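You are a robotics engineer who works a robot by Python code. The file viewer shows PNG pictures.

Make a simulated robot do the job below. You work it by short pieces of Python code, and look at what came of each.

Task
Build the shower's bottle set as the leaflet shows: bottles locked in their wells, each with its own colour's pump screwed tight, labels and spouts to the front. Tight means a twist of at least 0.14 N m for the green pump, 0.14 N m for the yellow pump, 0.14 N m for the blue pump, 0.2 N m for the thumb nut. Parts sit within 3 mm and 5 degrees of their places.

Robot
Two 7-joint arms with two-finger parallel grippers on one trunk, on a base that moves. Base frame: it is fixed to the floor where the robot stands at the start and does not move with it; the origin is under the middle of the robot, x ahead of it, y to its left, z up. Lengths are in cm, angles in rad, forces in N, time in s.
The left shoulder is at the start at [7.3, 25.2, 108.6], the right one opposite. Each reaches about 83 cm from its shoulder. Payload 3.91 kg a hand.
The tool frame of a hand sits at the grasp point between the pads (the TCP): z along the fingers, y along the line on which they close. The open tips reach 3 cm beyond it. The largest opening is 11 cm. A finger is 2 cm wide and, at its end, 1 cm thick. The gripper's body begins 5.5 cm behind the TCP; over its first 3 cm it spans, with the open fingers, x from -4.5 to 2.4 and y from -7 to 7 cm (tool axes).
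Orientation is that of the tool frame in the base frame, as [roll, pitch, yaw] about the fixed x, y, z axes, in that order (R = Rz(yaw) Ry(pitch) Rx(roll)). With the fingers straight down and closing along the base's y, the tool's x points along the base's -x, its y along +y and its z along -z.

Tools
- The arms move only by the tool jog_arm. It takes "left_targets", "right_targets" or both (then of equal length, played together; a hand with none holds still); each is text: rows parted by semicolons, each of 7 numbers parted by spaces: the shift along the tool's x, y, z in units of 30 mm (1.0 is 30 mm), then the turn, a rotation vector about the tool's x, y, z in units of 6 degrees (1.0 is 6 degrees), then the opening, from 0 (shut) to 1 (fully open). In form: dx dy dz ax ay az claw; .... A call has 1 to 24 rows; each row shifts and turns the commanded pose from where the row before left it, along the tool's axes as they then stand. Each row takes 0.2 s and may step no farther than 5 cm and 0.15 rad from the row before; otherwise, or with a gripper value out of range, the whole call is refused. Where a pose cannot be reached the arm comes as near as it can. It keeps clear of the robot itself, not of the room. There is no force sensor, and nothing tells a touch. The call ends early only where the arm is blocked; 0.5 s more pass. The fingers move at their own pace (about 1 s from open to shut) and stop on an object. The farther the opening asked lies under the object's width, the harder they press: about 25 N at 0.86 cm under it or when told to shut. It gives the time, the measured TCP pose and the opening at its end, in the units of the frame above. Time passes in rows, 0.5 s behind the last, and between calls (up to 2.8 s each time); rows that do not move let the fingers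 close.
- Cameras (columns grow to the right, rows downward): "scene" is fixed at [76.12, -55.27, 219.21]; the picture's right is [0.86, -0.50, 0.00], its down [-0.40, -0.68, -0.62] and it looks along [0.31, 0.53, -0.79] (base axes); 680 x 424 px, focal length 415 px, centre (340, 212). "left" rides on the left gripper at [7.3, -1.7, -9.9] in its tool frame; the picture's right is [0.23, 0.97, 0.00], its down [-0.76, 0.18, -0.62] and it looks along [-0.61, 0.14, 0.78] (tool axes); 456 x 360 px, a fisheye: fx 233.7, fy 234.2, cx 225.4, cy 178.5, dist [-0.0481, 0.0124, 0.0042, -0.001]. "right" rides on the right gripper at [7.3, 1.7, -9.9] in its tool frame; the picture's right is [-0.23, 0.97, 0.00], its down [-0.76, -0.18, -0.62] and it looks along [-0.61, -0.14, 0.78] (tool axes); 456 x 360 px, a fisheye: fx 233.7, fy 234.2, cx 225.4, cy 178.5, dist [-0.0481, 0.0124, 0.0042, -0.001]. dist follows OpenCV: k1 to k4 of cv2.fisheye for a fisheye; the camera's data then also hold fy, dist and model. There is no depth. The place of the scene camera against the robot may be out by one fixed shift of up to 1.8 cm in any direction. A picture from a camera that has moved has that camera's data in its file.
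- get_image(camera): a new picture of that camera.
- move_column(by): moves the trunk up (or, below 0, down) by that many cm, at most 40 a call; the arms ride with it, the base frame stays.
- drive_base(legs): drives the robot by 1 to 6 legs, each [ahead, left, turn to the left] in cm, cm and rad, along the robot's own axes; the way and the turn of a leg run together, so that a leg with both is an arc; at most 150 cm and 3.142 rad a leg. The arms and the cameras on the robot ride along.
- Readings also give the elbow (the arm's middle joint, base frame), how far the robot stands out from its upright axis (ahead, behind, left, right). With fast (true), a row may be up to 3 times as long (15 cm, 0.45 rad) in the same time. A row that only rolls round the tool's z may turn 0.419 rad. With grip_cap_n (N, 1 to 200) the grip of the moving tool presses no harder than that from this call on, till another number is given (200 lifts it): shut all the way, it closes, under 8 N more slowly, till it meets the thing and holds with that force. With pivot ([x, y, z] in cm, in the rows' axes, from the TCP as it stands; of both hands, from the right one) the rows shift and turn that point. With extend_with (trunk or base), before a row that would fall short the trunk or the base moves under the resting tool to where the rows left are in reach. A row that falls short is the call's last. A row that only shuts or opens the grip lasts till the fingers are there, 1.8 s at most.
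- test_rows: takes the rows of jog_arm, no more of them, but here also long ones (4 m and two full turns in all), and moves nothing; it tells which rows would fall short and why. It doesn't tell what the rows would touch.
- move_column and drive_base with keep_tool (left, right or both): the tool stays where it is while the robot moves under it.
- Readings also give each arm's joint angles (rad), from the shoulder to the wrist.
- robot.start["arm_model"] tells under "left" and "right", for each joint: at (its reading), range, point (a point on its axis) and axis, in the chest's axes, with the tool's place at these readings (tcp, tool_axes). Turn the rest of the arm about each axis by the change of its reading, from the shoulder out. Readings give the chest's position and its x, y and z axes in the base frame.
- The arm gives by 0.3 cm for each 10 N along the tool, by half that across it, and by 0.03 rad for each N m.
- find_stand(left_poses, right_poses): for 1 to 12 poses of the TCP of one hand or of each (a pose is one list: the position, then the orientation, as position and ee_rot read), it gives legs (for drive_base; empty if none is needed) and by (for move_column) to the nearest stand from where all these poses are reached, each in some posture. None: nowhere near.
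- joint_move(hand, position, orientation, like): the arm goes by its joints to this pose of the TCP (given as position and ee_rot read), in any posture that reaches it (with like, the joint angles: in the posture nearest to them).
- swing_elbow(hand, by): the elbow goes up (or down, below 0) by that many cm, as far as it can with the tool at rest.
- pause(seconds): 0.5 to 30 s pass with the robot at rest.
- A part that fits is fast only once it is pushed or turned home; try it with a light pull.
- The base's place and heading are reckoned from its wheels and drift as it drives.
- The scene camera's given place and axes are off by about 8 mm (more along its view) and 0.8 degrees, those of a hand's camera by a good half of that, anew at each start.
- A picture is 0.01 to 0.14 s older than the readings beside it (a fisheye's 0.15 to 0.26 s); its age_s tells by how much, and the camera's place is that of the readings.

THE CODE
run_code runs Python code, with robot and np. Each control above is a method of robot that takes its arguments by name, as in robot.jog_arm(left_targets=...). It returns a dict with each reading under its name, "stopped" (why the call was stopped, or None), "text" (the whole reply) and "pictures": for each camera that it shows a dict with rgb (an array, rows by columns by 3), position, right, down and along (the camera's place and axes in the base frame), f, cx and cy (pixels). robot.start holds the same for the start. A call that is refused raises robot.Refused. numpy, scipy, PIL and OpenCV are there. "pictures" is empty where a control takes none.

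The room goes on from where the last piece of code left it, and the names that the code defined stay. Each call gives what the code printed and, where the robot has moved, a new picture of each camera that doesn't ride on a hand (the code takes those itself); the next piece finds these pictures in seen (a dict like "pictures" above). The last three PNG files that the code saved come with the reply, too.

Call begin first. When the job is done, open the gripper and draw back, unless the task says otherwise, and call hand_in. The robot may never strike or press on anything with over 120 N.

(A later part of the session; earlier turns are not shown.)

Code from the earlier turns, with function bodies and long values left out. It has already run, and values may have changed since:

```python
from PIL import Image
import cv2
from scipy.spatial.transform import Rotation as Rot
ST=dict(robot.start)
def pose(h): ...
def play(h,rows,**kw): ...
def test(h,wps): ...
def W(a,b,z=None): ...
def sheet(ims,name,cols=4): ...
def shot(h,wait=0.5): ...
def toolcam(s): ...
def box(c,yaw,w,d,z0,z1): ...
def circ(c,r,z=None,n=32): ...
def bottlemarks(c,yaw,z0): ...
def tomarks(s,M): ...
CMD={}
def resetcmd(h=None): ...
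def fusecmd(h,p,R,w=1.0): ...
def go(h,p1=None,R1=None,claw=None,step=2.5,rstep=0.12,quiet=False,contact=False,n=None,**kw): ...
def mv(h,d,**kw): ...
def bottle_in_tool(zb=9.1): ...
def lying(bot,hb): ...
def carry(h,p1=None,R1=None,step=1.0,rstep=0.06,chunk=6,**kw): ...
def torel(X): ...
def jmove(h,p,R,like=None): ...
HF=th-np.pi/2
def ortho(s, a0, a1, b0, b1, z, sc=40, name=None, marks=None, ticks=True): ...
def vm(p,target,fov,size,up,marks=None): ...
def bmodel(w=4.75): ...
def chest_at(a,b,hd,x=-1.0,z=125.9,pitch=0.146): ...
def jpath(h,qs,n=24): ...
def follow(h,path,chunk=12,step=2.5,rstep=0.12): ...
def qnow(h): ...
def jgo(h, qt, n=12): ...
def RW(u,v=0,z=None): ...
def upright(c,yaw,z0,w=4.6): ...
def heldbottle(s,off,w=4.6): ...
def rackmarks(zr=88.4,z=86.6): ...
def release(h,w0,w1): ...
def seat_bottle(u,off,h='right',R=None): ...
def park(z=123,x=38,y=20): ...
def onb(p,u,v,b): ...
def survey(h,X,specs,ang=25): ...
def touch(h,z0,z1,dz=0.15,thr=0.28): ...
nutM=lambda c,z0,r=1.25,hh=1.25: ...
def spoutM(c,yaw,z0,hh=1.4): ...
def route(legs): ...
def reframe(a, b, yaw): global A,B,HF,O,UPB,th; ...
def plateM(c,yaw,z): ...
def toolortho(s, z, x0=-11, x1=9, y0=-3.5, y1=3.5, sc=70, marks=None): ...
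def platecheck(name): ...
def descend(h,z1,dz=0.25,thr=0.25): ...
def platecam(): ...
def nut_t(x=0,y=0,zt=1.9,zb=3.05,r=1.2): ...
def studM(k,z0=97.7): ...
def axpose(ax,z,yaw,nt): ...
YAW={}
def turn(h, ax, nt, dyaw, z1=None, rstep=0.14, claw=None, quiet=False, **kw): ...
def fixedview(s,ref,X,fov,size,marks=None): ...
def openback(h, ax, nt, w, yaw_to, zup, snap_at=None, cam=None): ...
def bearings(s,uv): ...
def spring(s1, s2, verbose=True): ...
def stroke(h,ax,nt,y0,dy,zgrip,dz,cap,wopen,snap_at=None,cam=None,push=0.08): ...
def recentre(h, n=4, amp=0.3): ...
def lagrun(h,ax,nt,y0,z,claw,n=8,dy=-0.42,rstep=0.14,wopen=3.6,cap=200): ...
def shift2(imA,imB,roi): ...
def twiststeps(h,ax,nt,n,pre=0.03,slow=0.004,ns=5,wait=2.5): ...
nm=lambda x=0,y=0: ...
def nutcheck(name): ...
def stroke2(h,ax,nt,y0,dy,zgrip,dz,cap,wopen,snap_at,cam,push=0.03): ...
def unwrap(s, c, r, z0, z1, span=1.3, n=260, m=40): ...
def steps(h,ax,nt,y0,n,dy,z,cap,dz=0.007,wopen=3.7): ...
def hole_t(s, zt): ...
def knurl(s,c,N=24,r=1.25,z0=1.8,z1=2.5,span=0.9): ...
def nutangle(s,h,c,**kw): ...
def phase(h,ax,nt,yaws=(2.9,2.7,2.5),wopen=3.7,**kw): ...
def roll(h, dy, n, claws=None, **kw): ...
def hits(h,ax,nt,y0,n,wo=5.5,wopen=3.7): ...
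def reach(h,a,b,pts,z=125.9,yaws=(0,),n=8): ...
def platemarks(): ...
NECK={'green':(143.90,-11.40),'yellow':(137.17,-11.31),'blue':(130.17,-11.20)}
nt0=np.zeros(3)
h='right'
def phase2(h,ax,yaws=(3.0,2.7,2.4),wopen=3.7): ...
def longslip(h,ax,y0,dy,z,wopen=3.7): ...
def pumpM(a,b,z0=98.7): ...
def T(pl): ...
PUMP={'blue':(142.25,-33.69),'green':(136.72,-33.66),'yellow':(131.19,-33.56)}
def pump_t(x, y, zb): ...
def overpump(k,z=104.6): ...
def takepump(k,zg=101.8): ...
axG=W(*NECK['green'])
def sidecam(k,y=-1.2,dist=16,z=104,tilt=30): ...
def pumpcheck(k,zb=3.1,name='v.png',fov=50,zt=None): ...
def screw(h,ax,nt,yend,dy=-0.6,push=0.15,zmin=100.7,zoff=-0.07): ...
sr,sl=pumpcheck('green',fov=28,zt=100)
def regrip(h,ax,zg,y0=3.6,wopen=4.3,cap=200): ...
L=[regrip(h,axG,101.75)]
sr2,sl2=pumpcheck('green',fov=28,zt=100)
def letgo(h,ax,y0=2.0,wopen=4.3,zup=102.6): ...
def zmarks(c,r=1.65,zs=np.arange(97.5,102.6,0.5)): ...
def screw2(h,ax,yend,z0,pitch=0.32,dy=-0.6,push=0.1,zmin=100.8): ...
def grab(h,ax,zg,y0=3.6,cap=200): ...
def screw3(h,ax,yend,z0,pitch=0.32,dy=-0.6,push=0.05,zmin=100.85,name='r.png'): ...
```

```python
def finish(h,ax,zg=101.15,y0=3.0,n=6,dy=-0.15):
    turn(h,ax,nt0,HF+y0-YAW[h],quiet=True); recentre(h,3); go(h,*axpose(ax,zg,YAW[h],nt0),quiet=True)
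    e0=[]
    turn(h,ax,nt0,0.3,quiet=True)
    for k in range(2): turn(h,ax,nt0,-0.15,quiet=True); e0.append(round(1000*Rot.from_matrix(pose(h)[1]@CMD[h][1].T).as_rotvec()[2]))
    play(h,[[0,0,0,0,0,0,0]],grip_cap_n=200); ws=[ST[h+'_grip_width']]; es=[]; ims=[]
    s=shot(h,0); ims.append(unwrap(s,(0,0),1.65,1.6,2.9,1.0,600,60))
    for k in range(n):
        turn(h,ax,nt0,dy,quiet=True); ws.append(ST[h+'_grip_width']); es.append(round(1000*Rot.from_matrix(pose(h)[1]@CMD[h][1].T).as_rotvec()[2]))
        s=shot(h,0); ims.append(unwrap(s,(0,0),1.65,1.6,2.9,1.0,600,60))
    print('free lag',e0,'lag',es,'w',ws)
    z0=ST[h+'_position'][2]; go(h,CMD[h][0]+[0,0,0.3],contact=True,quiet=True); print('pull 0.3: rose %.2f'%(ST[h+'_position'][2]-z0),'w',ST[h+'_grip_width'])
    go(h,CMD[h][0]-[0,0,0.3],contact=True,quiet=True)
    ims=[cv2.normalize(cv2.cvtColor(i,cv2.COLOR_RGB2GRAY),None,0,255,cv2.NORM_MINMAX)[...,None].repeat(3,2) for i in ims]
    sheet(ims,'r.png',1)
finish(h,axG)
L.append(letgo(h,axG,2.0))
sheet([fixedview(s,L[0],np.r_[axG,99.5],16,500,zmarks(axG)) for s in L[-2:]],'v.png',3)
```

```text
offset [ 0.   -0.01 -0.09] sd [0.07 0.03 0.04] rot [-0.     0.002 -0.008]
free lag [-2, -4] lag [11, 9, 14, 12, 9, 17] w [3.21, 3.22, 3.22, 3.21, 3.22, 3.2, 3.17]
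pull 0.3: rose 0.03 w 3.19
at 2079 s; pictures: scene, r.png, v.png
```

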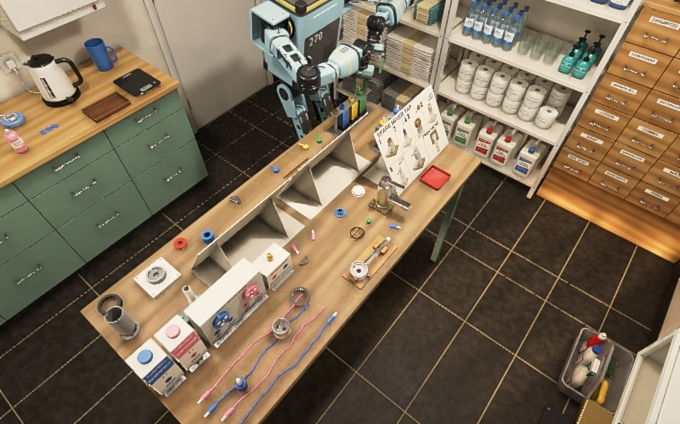

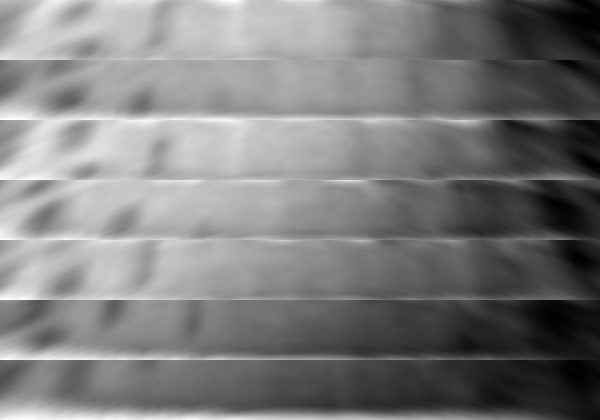

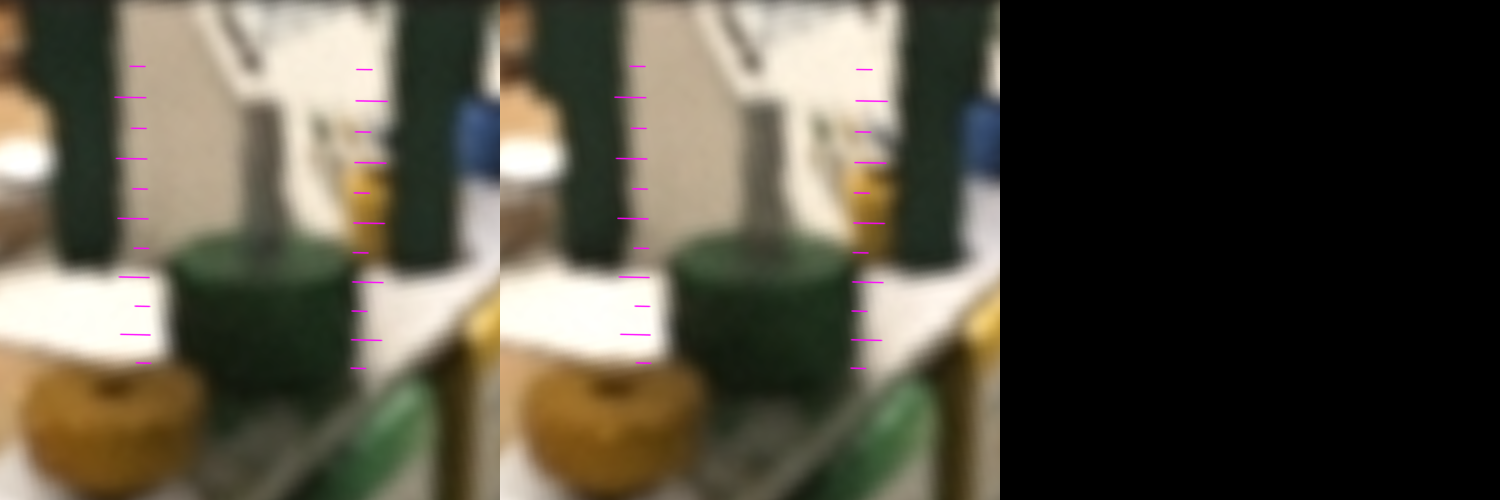

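```python
go(h,CMD[h][0]+[0,0,8],step=1.5); turn(h,axG,nt0,HF-YAW[h],z1=111)
overpump('yellow')
```

```text
right at [172.99  86.48 110.53] err [ 0.12  0.22 -0.07] rot [-0.     0.003  0.001] w 4.25
right yaw 0.00 z cmd 111.00 meas 110.92 err [-0.06 -0.12] rot [-0.001  0.003 -0.006] w 4.25 j7 1.529
every row is in reach
right at [166.15  61.6  110.06] err [ 0.04 -0.03  0.06] rot [0.004 0.002 0.   ] w 4.49
offset [-0.08 -0.08 -0.05] sd [0.04 0.05 0.03] rot [0.    0.002 0.001]
right at [166.09  61.68 104.58] err [-0.02  0.05 -0.02] rot [-0.003 -0.008 -0.001] w 4.49
[0.01 0.01 5.91]
at 2091 s; pictures: scene, v.png
```

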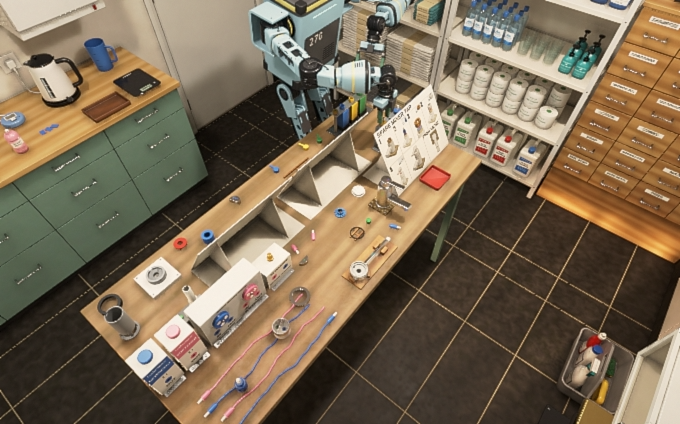

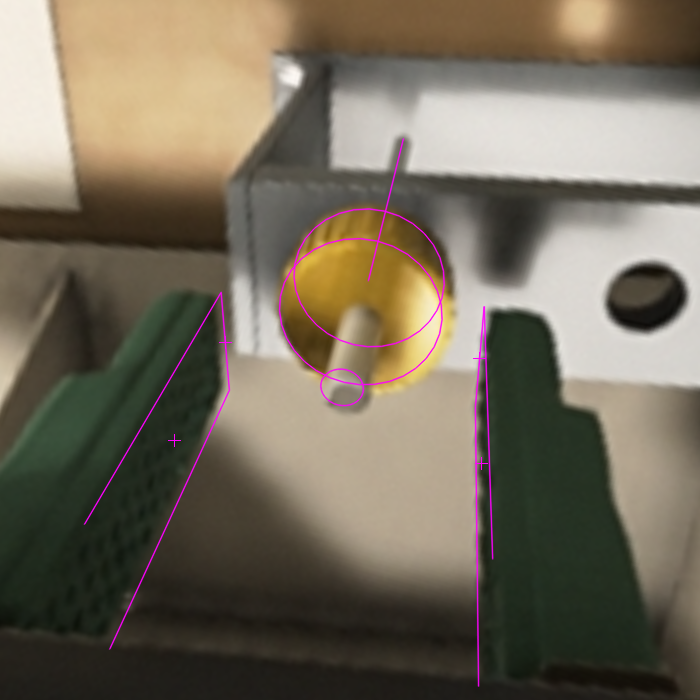

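```python
PUMP['yellow']=(131.26,-33.6)
ok=takepump('yellow'); axp=W(*PUMP['yellow'])
if ok: ok=carry(h,np.r_[axp,109],step=0.7)
if ok: ok=carry(h,np.r_[axp,115],step=0.7)
sB=shot(h)
Image.fromarray(vm(toolcam(sB),(0,0,5),45,700,(1,0,0),pump_t(0,0,3.1))).save('w.png')
```

```text
right at [166.28  61.77 101.68] err [ 0.09  0.16 -0.12] rot [-0.002 -0.007  0.   ] w 4.49
right width 3.19
right at [166.07  61.6  103.69] err [-0.12 -0.01 -0.11] rot [0.002 0.001 0.001] w 3.19
right at [166.24  61.62 109.09] err [0.05 0.01 0.09] rot [0.001 0.001 0.001] w 3.19
right at [166.19  61.52 115.15] err [ 0.   -0.09  0.15] rot [0.001 0.001 0.001] w 3.19
at 2102 s; pictures: scene, v.png, w.png
```

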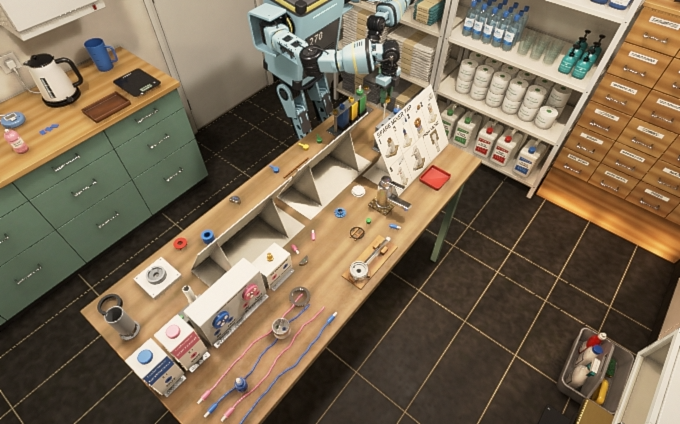

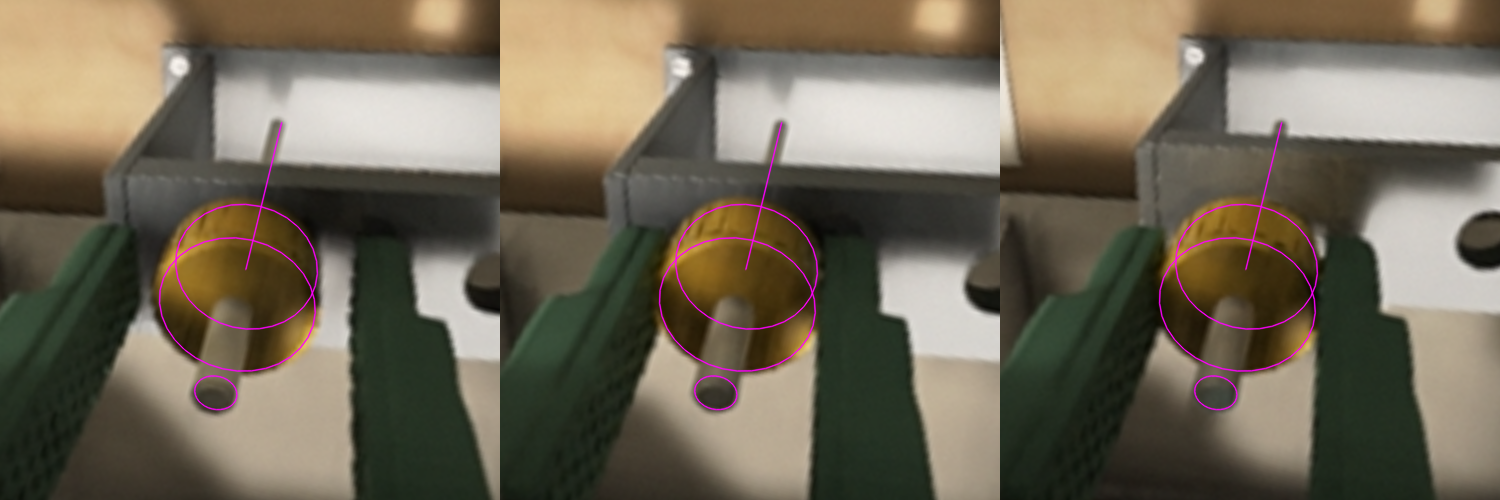

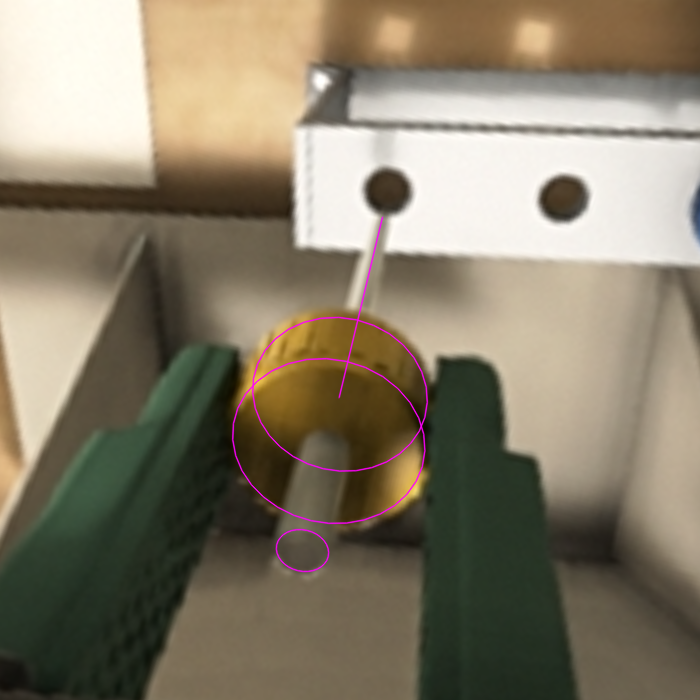

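```python
axY=W(*NECK['yellow']); ntp=np.array([0.0,0,0])
wps=[axpose(axY,115,HF,ntp),axpose(axY,115,HF+1.8,ntp),axpose(axY,115,HF+3.6,ntp),axpose(axY,101,HF+3.6,ntp),axpose(axY,101,HF+1.2,ntp),axpose(axY,101,HF-1.3,ntp)]
t=test(h,wps)['text']; print(t)
if 'every row' in t:
    ok=carry(h,*axpose(axY,115,HF,ntp),step=1.5,chunk=10)
    ok=ok and turn(h,axY,ntp,1.8) and turn(h,axY,ntp,1.8)
    recentre(h,3); go(h,*axpose(axY,113.8,YAW[h],ntp))
    sr,sl=pumpcheck('yellow',fov=40,zt=101)
```

```text
every row is in reach
right at [166.3   84.66 114.96] err [-0.03 -0.01 -0.04] rot [ 0.001 -0.     0.001] w 3.19
right yaw 1.80 z cmd 114.99 meas 115.09 err [0.11 0.03] rot [ 0.001 -0.001 -0.004] w 3.19 j7 -0.365
right yaw 3.60 z cmd 114.99 meas 115.13 err [0.09 0.02] rot [ 0.003  0.002 -0.005] w 3.19 j7 -2.159
offset [-0.04  0.    0.09] sd [0.04 0.05 0.06] rot [ 0.003 -0.001 -0.009]
right at [166.28  84.64 113.83] err [-0.05 -0.03  0.03] rot [-0.003 -0.007  0.007] w 3.19
at 2115 s; pictures: scene, v.png
```

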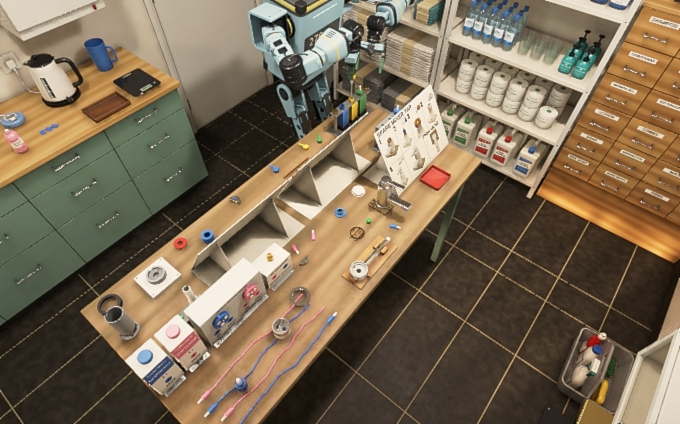

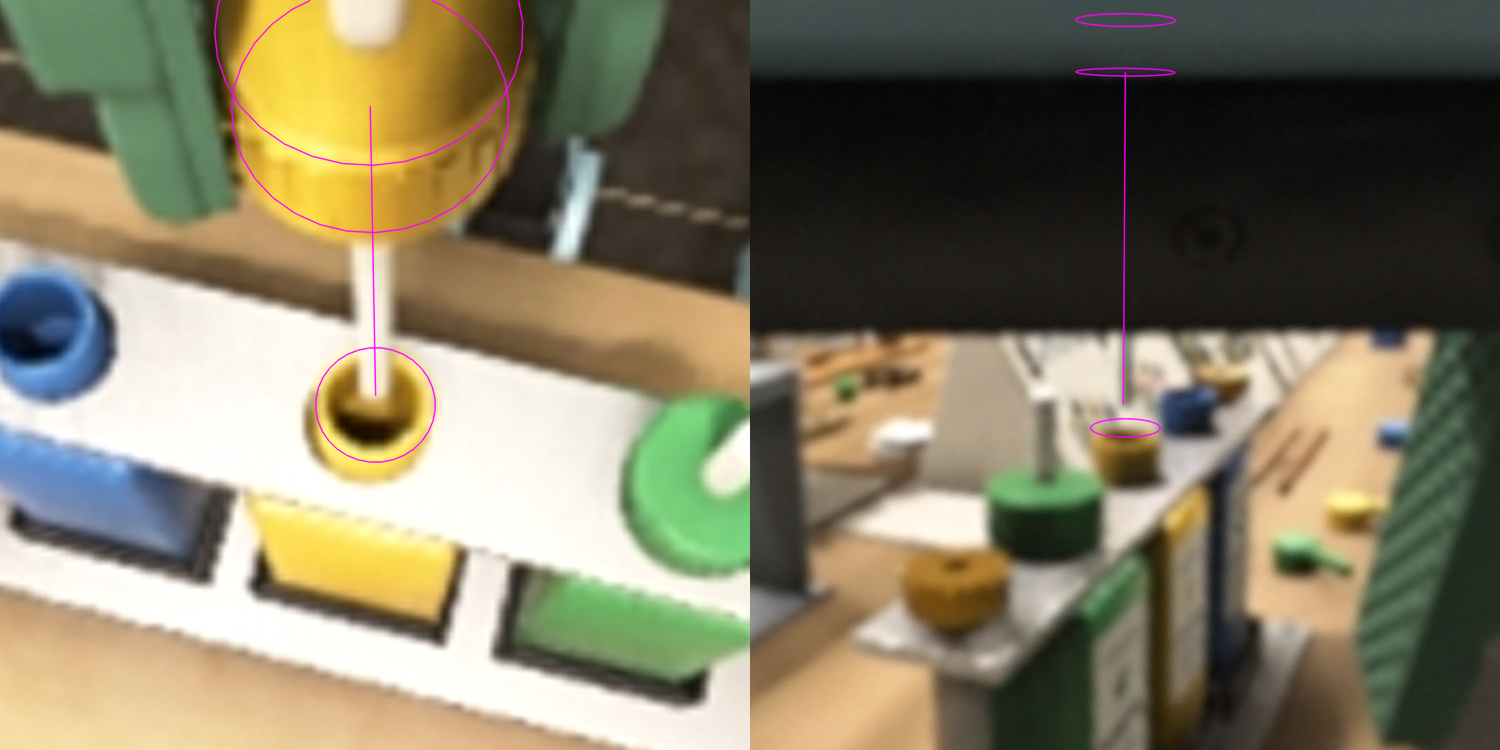

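```python
def pumpin(k,ax):
    o=descend(h,111.5,dz=0.8,thr=0.25)
    if o[-1][0]>111.51: return False
    o=descend(h,103.0,dz=1.2,thr=0.25)
    if o[-1][0]>103.01: return False
    o=descend(h,101.4,dz=0.2,thr=0.15); return True
if pumpin('yellow',axY):
    sr,sl=pumpcheck('yellow',fov=28,zt=100)
    if abs(ST['right_position'][2]-102.05)<0.3: screw(h,axY,ntp,-1.25,push=0.25)
    sr2,sl2=pumpcheck('yellow',fov=28,zt=100,name='w.png')
```

```text
[[113.01, -0.13, 0.007], [112.21, -0.09, 0.004], [111.5, -0.06, 0.008]]
[[110.3, 0.05, 0.006], [109.1, -0.04, 0.007], [107.9, 0.07, 0.006], [106.7, 0.02, 0.007], [105.5, -0.08, 0.008], [104.3, -0.15, 0.008], [103.1, -0.17, 0.008], [103.0, -0.09, 0.008]]
[[102.8, 0.08, 0.008], [102.6, -0.04, 0.008], [102.4, 0.02, 0.008], [102.2, 0.07, 0.006], [102.0, 0.16, 0.006]]
yaw 3.00 cmd 101.95 meas 102.13 xy [-0.03  0.02] rot [-4.  1.  4.] w 3.19
yaw 2.40 cmd 101.93 meas 102.11 xy [-0.04  0.  ] rot [1. 4. 2.] w 3.19
yaw 1.80 cmd 101.91 meas 101.98 xy [0.05 0.03] rot [-2.  6.  2.] w 3.19
yaw 1.20 cmd 101.78 meas 101.94 xy [0.05 0.02] rot [-2.  4.  2.] w 3.19
yaw 0.60 cmd 101.74 meas 101.93 xy [0.05 0.01] rot [-3.  2.  2.] w 3.19
yaw 0.00 cmd 101.73 meas 101.96 xy [-0.07  0.08] rot [-6.  4. -4.] w 3.19
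yaw -0.60 cmd 101.75 meas 101.93 xy [-0.05  0.04] rot [-4. 10. -1.] w 3.19
yaw -1.20 cmd 101.73 meas 101.77 xy [0.02 0.11] rot [-0.  3. -1.] w 3.19
at 2139 s; pictures: scene, v.png, w.png
```

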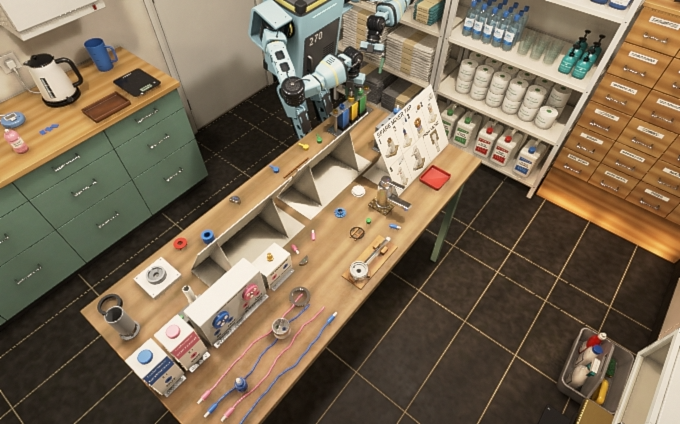

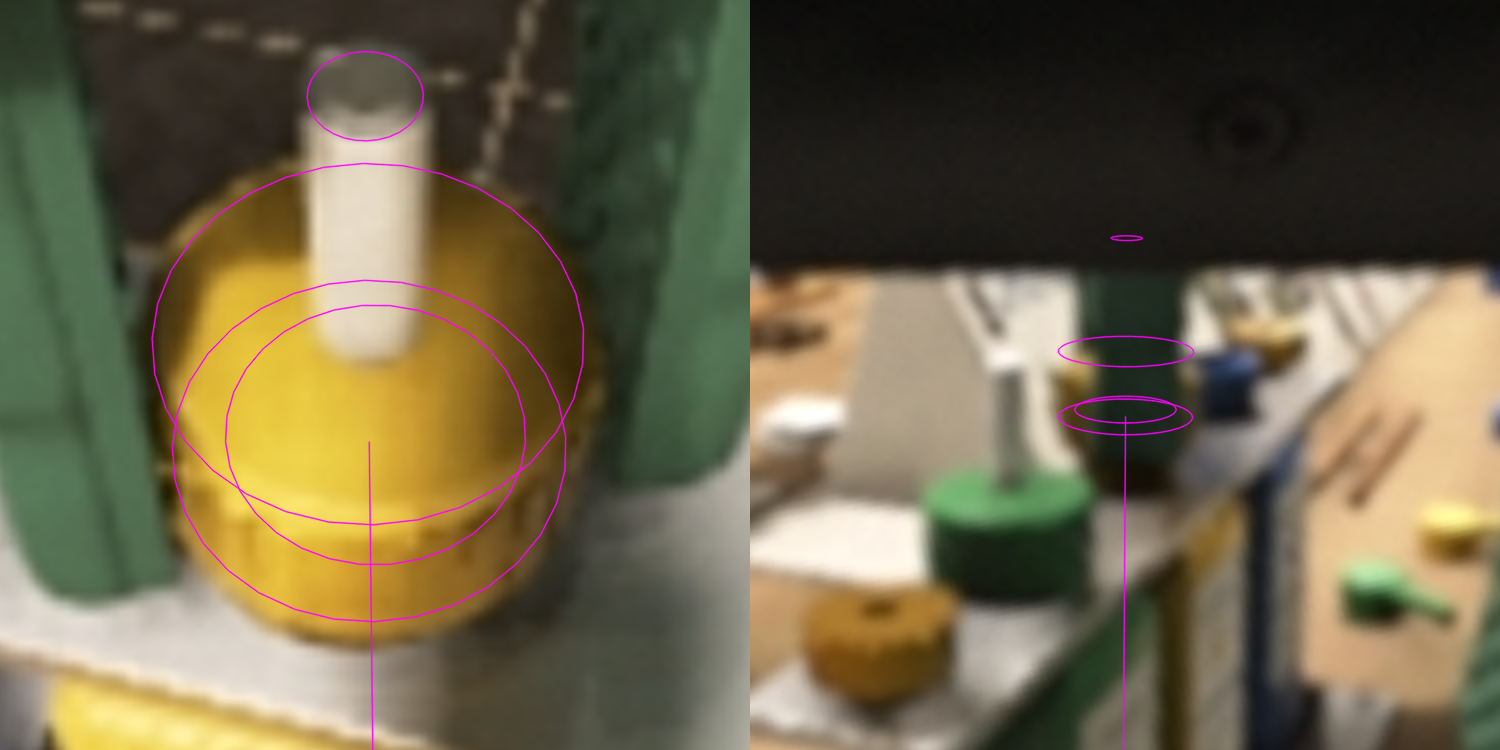

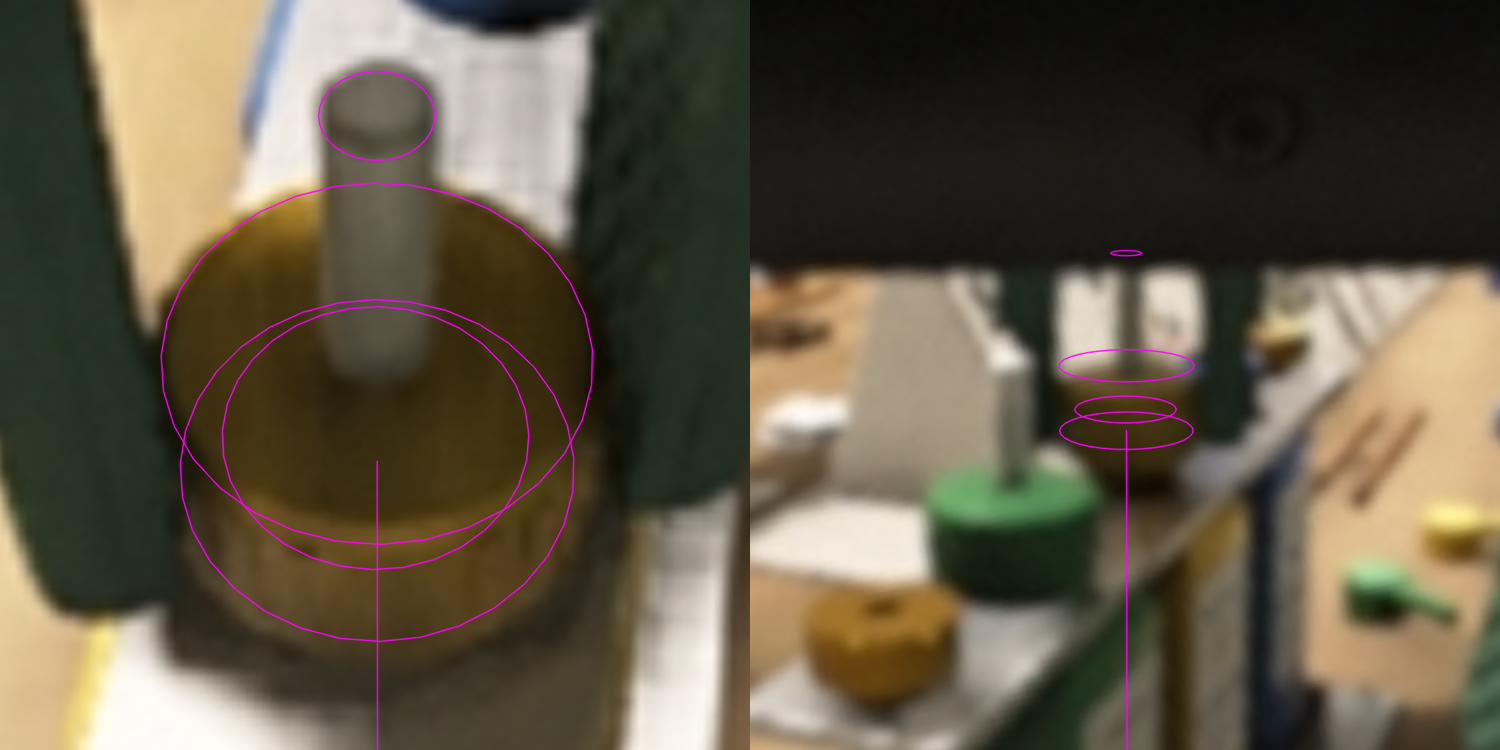

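```python
LY=[letgo(h,axY,2.0)]
for zg in (101.8,101.57):
    grab(h,axY,zg); screw2(h,axY,-1.25,zg); LY.append(letgo(h,axY,2.0))
sheet([fixedview(s,LY[0],np.r_[axY,99.5],16,500,zmarks(axY)) for s in LY],'v.png',3)
```

```text
offset [ 0.05 -0.03 -0.01] sd [0.03 0.03 0.03] rot [-0.     0.003 -0.001]
grab w 3.15 z 101.85
yaw 3.00 cmd 101.67 meas 101.76 xy [-0.07  0.05] rot [-6.  2.  1.] w 3.15
yaw 2.40 cmd 101.64 meas 101.74 xy [-0.05  0.05] rot [-4.  4.  2.] w 3.15
yaw 1.80 cmd 101.61 meas 101.71 xy [-0.07  0.05] rot [1. 0. 1.] w 3.15
yaw 1.20 cmd 101.58 meas 101.73 xy [-0.01  0.  ] rot [-1.  2. -3.] w 3.15
yaw 0.60 cmd 101.55 meas 101.71 xy [ 0.03 -0.04] rot [-1.  4. -1.] w 3.15
yaw 0.00 cmd 101.52 meas 101.72 xy [-0.06  0.14] rot [-5.  3. -7.] w 3.15
yaw -0.60 cmd 101.49 meas 101.68 xy [-0.06  0.08] rot [-2.  6. -3.] w 3.15
yaw -1.20 cmd 101.46 meas 101.63 xy [-0.02  0.12] rot [-2.  4. -5.] w 3.15
offset [-0.04 -0.02 -0.18] sd [0.03 0.07 0.04] rot [-0.003 -0.003 -0.004]
grab w 3.15 z 101.54
yaw 3.00 cmd 101.44 meas 101.37 xy [-0.05 -0.01] rot [1. 1. 0.] w 3.15
yaw 2.40 cmd 101.41 meas 101.35 xy [-0.05 -0.02] rot [ 1.  6. -1.] w 3.15
yaw 1.80 cmd 101.38 meas 101.32 xy [-0.09  0.02] rot [1. 5. 2.] w 3.15
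yaw 1.20 cmd 101.35 meas 101.41 xy [0.04 0.06] rot [1. 4. 3.] w 3.15
yaw 0.60 cmd 101.32 meas 101.37 xy [0.03 0.08] rot [-1.  3. -6.] w 3.15
yaw 0.00 cmd 101.29 meas 101.40 xy [-0.03  0.05] rot [-0.  5. -5.] w 3.15
yaw -0.60 cmd 101.26 meas 101.43 xy [0.04 0.13] rot [-1.  6. -6.] w 3.15
yaw -1.20 cmd 101.23 meas 101.26 xy [-0.02  0.13] rot [ 4.  9. -2.] w 3.15
at 2195 s; pictures: scene, v.png
```

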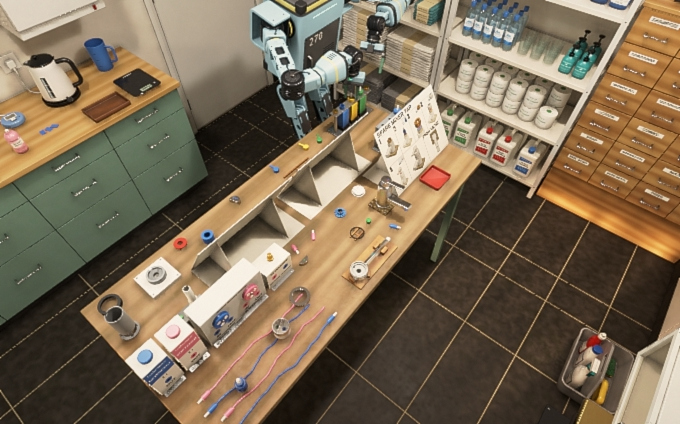

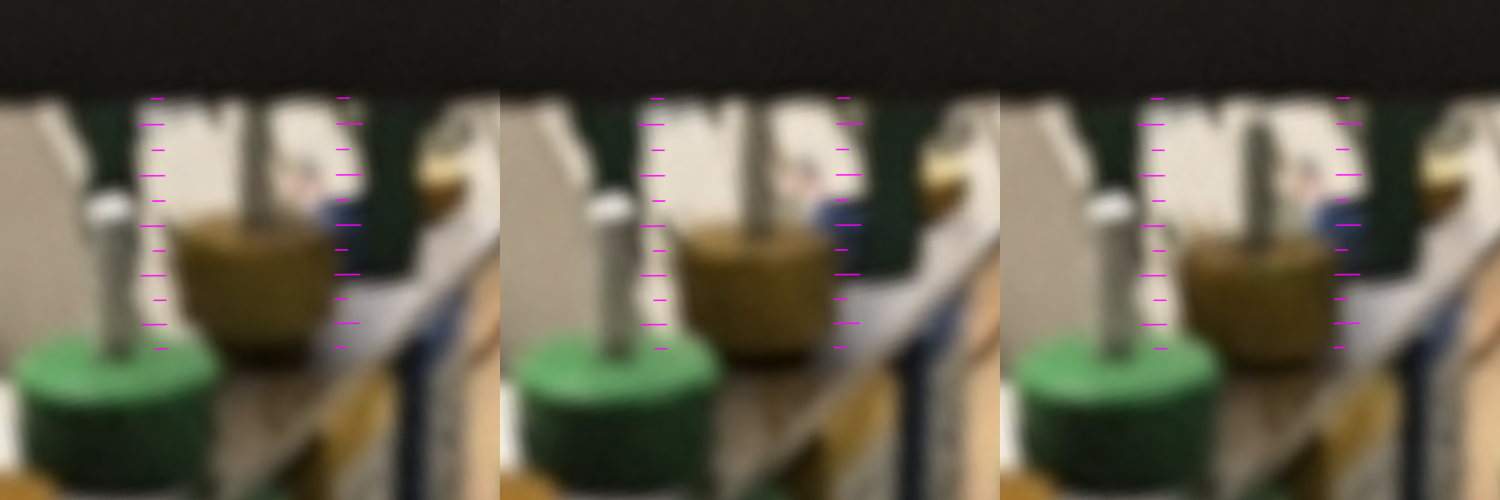

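```python
grab(h,axY,101.35); screw3(h,axY,-1.25,101.35)
LY.append(letgo(h,axY,2.0))
sheet([fixedview(s,LY[0],np.r_[axY,99.5],16,500,zmarks(axY)) for s in LY[-2:]],'v.png',3)
```

```text
offset [-0.02  0.01 -0.09] sd [0.05 0.04 0.06] rot [ 0.002  0.003 -0.004]
grab w 3.2 z 101.42
yaw 3.00 cmd 101.27 meas 101.31 xy [-0.09  0.1 ] rot [-3. -4. -6.] w 3.2
yaw 2.40 cmd 101.24 meas 101.35 xy [-0.11  0.03] rot [-2.  4. -2.] w 3.2
yaw 1.80 cmd 101.21 meas 101.31 xy [-0.1   0.05] rot [1. 0. 1.] w 3.2
yaw 1.20 cmd 101.18 meas 101.28 xy [-0.08  0.04] rot [ 1.  3. -8.] w 3.2
yaw 0.60 cmd 101.15 meas 101.24 xy [-0.08  0.06] rot [ 0. -0. -5.] w 3.2
yaw 0.00 cmd 101.12 meas 101.20 xy [-0.09  0.07] rot [ 1. -3.  0.] w 3.2
yaw -0.60 cmd 101.09 meas 101.20 xy [0.04 0.14] rot [-2. -2.  0.] w 3.2
yaw -1.20 cmd 101.06 meas 101.09 xy [0.01 0.16] rot [-1. -1.  7.] w 3.19
at 2220 s; pictures: scene, r.png, v.png
```

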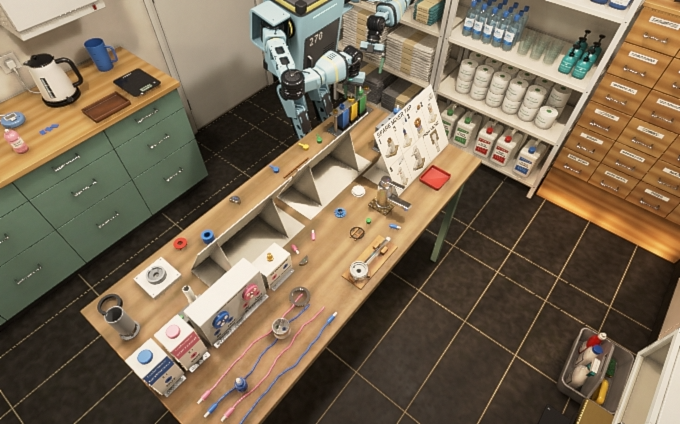

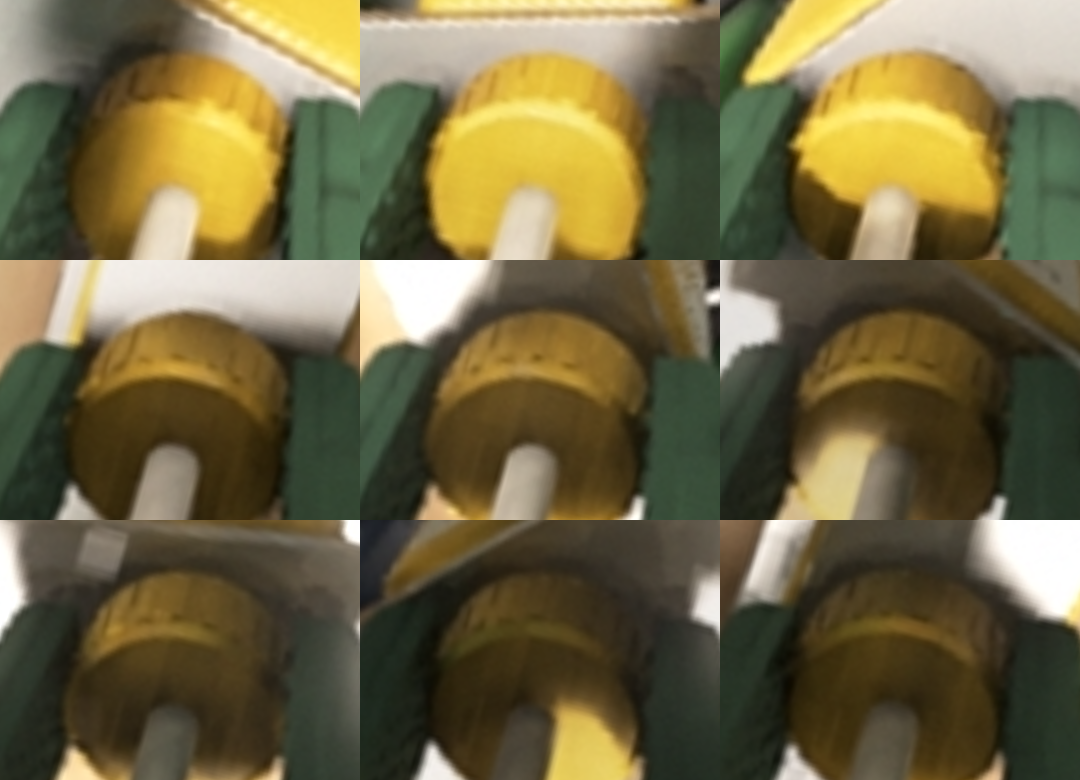

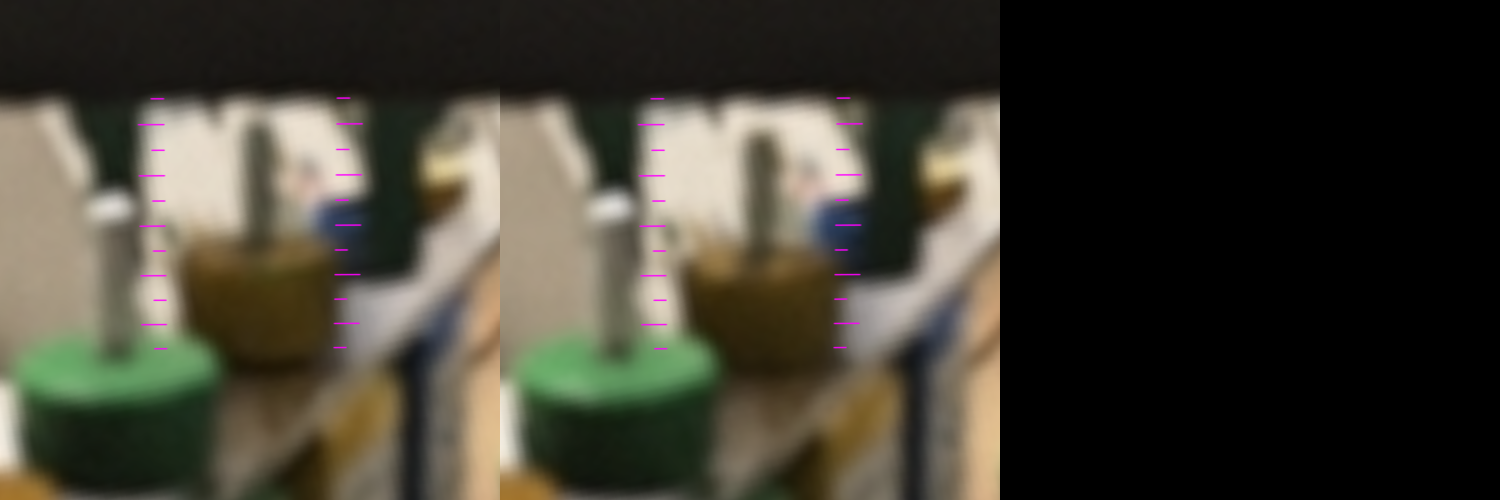

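```python
finish(h,axY)
LY.append(letgo(h,axY,2.0))
go(h,CMD[h][0]+[0,0,8],step=1.5); turn(h,axY,nt0,HF-YAW[h],z1=111)
overpump('blue')
```

```text
offset [-0.03  0.   -0.19] sd [0.04 0.01 0.02] rot [-0.003 -0.004 -0.007]
free lag [-1, 7] lag [13, 10, 13, 15, 5, 21] w [3.18, 3.19, 3.19, 3.2, 3.24, 3.18, 3.17]
pull 0.3: rose 0.01 w 3.15
right at [166.4   84.72 110.65] err [0.07 0.05 0.05] rot [-0.004  0.004 -0.002] w 4.24
right yaw 0.00 z cmd 111.00 meas 111.01 err [-0.04  0.14] rot [ 0.006 -0.004 -0.001] w 4.24 j7 1.431
every row is in reach
right at [177.05  64.17 109.86] err [ 0.2  -0.1  -0.14] rot [ 0.009 -0.002 -0.004] w 4.46
offset [-0.   -0.04  0.02] sd [0.04 0.05 0.06] rot [ 0.004 -0.001 -0.002]
right at [176.79  64.37 104.57] err [-0.06  0.1  -0.03] rot [0.    0.003 0.005] w 4.46
[-0.06  0.1   5.92]
at 2248 s; pictures: scene, r.png, v.png
```

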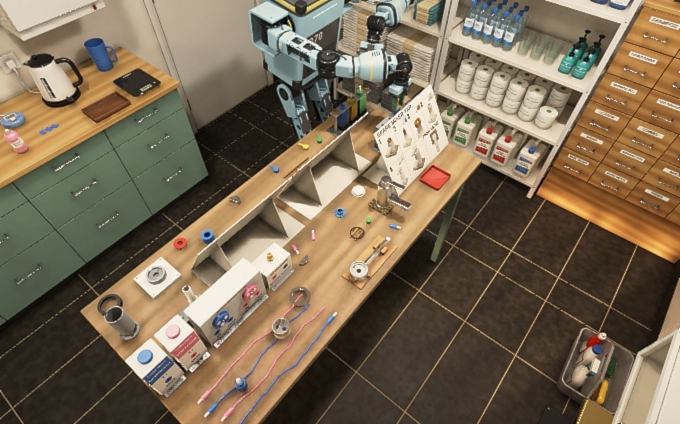

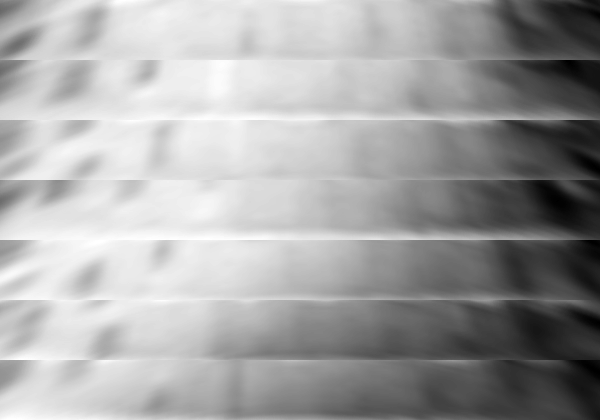

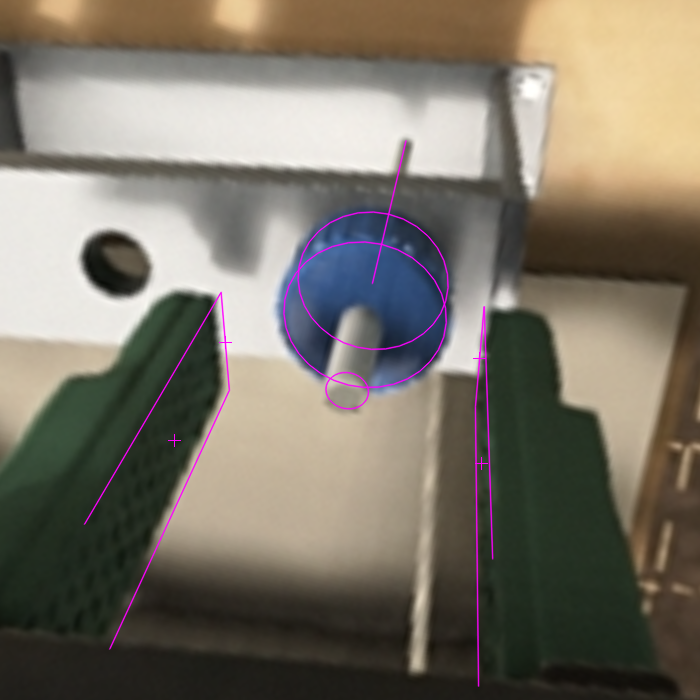

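```python
PUMP['blue']=(142.25,-33.73)
ok=takepump('blue'); axp=W(*PUMP['blue'])
if ok: ok=carry(h,np.r_[axp,109],step=0.7)
if ok: ok=carry(h,np.r_[axp,115.3],step=0.7)
axB=W(*NECK['blue'])
wps=[axpose(axB,115.3,HF,ntp),axpose(axB,115.3,HF+1.8,ntp),axpose(axB,115.3,HF+3.6,ntp),axpose(axB,101,HF+3.6,ntp),axpose(axB,101,HF+1.2,ntp),axpose(axB,101,HF-1.3,ntp)]
t=test(h,wps)['text']; print(t)
if ok and 'every row' in t:
    ok=carry(h,*axpose(axB,115.3,HF,ntp),step=1.5,chunk=10)
    ok=ok and turn(h,axB,ntp,1.8) and turn(h,axB,ntp,1.8)
    recentre(h,3); go(h,*axpose(axB,113.8,YAW[h],ntp))
    sr,sl=pumpcheck('blue',fov=40,zt=101,name='w.png')
```

```text
right at [176.89  64.33 101.84] err [0.03 0.1  0.04] rot [-0.001  0.005  0.006] w 4.46
right width 3.21
right at [176.66  64.27 103.96] err [-0.2   0.04  0.16] rot [-0.004 -0.002  0.002] w 3.21
right at [176.94  64.13 109.04] err [ 0.08 -0.1   0.04] rot [-0.001  0.     0.001] w 3.21
right at [176.66  64.11 115.31] err [-0.2  -0.12  0.01] rot [-0.001 -0.001  0.001] w 3.21
every row is in reach
right at [159.54  82.96 115.31] err [ 0.02 -0.06  0.01] rot [-0.002  0.     0.003] w 3.21
right yaw 1.80 z cmd 115.30 meas 115.31 err [ 0.04 -0.02] rot [-0.     0.002  0.002] w 3.21 j7 -0.51
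right yaw 3.60 z cmd 115.30 meas 115.38 err [ 0.01 -0.13] rot [-0.001  0.005 -0.005] w 3.21 j7 -2.306
offset [-0.12 -0.06  0.01] sd [0.02 0.03 0.02] rot [-0.001  0.004 -0.006]
right at [159.55  83.15 113.71] err [ 0.03  0.13 -0.09] rot [0.    0.001 0.   ] w 3.21
at 2273 s; pictures: scene, v.png, w.png
```

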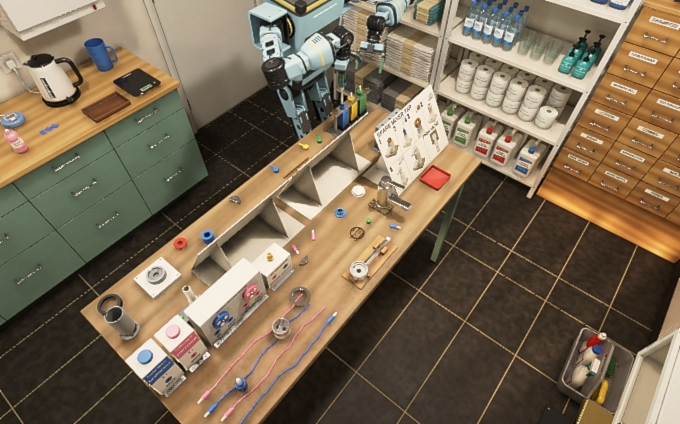

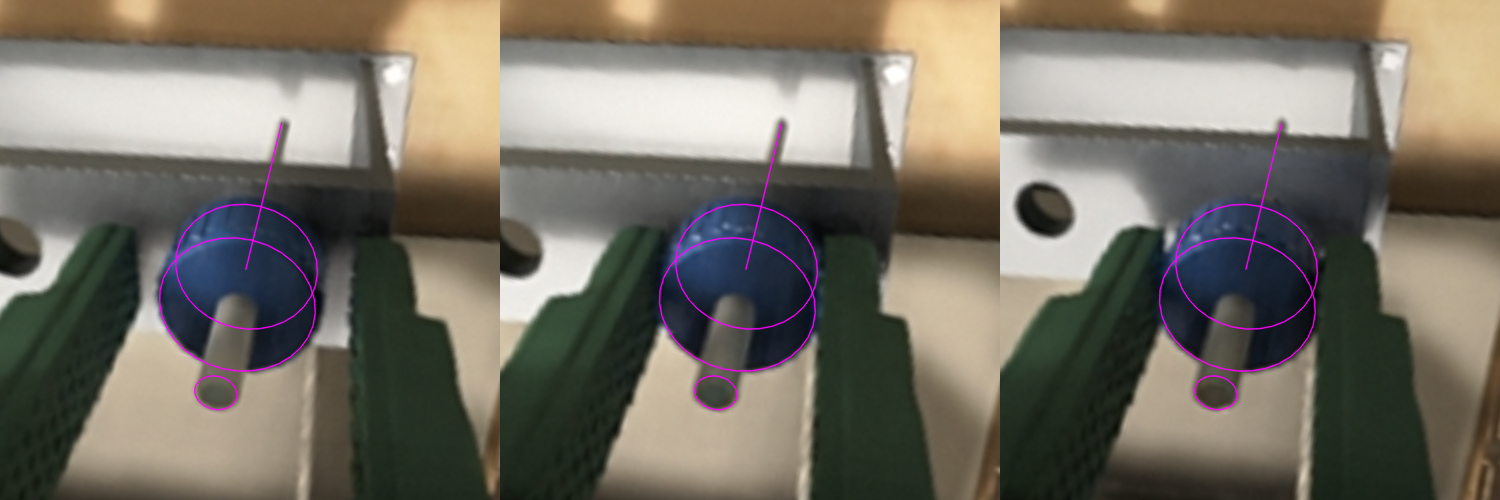

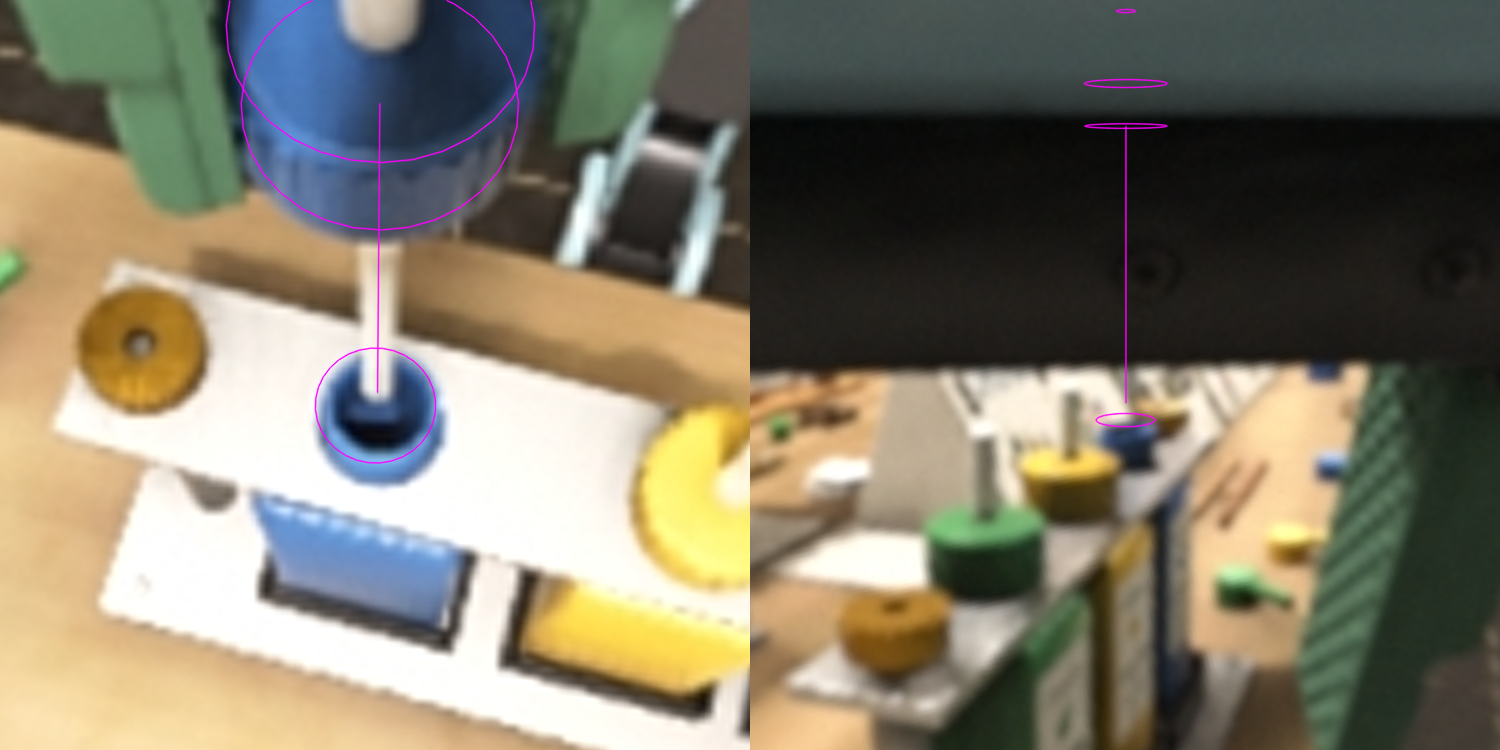

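```python
NECK['blue']=(130.22,-11.22); axB=W(*NECK['blue']); go(h,*axpose(axB,113.8,YAW[h],ntp),quiet=True)
if pumpin('blue',axB):
    sr,sl=pumpcheck('blue',fov=28,zt=100)
    if abs(ST['right_position'][2]-102.05)<0.3: screw(h,axB,ntp,-1.25,push=0.25)
    sr2,sl2=pumpcheck('blue',fov=28,zt=100,name='w.png')
```

```text
[[112.99, 0.01, 0.006], [112.19, 0.03, 0.004], [111.5, 0.03, 0.004]]
[[110.3, -0.08, 0.004], [109.1, -0.02, 0.004], [107.9, 0.0, 0.004], [106.7, 0.0, 0.004], [105.5, -0.05, 0.004], [104.3, -0.12, 0.004], [103.1, -0.06, 0.004], [103.0, -0.08, 0.004]]
[[102.8, 0.02, 0.003], [102.6, -0.07, 0.004], [102.4, 0.01, 0.004], [102.2, -0.14, 0.004], [102.0, 0.04, 0.006], [101.8, 0.23, 0.005]]
yaw 3.00 cmd 101.82 meas 102.13 xy [ 0.13 -0.01] rot [ 1. -0.  3.] w 3.21
yaw 2.40 cmd 101.84 meas 102.10 xy [0.12 0.01] rot [-3. -0.  7.] w 3.21
yaw 1.80 cmd 101.86 meas 102.08 xy [0.06 0.08] rot [-0. -1.  2.] w 3.21
yaw 1.20 cmd 101.88 meas 102.06 xy [0.06 0.11] rot [ 0. -2.  6.] w 3.21
yaw 0.60 cmd 101.86 meas 102.03 xy [0.05 0.15] rot [0. 1. 3.] w 3.21
yaw 0.00 cmd 101.83 meas 102.00 xy [0.07 0.15] rot [ 0. -2.  3.] w 3.21
yaw -0.60 cmd 101.80 meas 101.88 xy [0.14 0.02] rot [ 2. -0.  3.] w 3.21
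yaw -1.20 cmd 101.68 meas 101.85 xy [ 0.12 -0.  ] rot [ 2. -4.  2.] w 3.21
at 2297 s; pictures: scene, v.png, w.png
```

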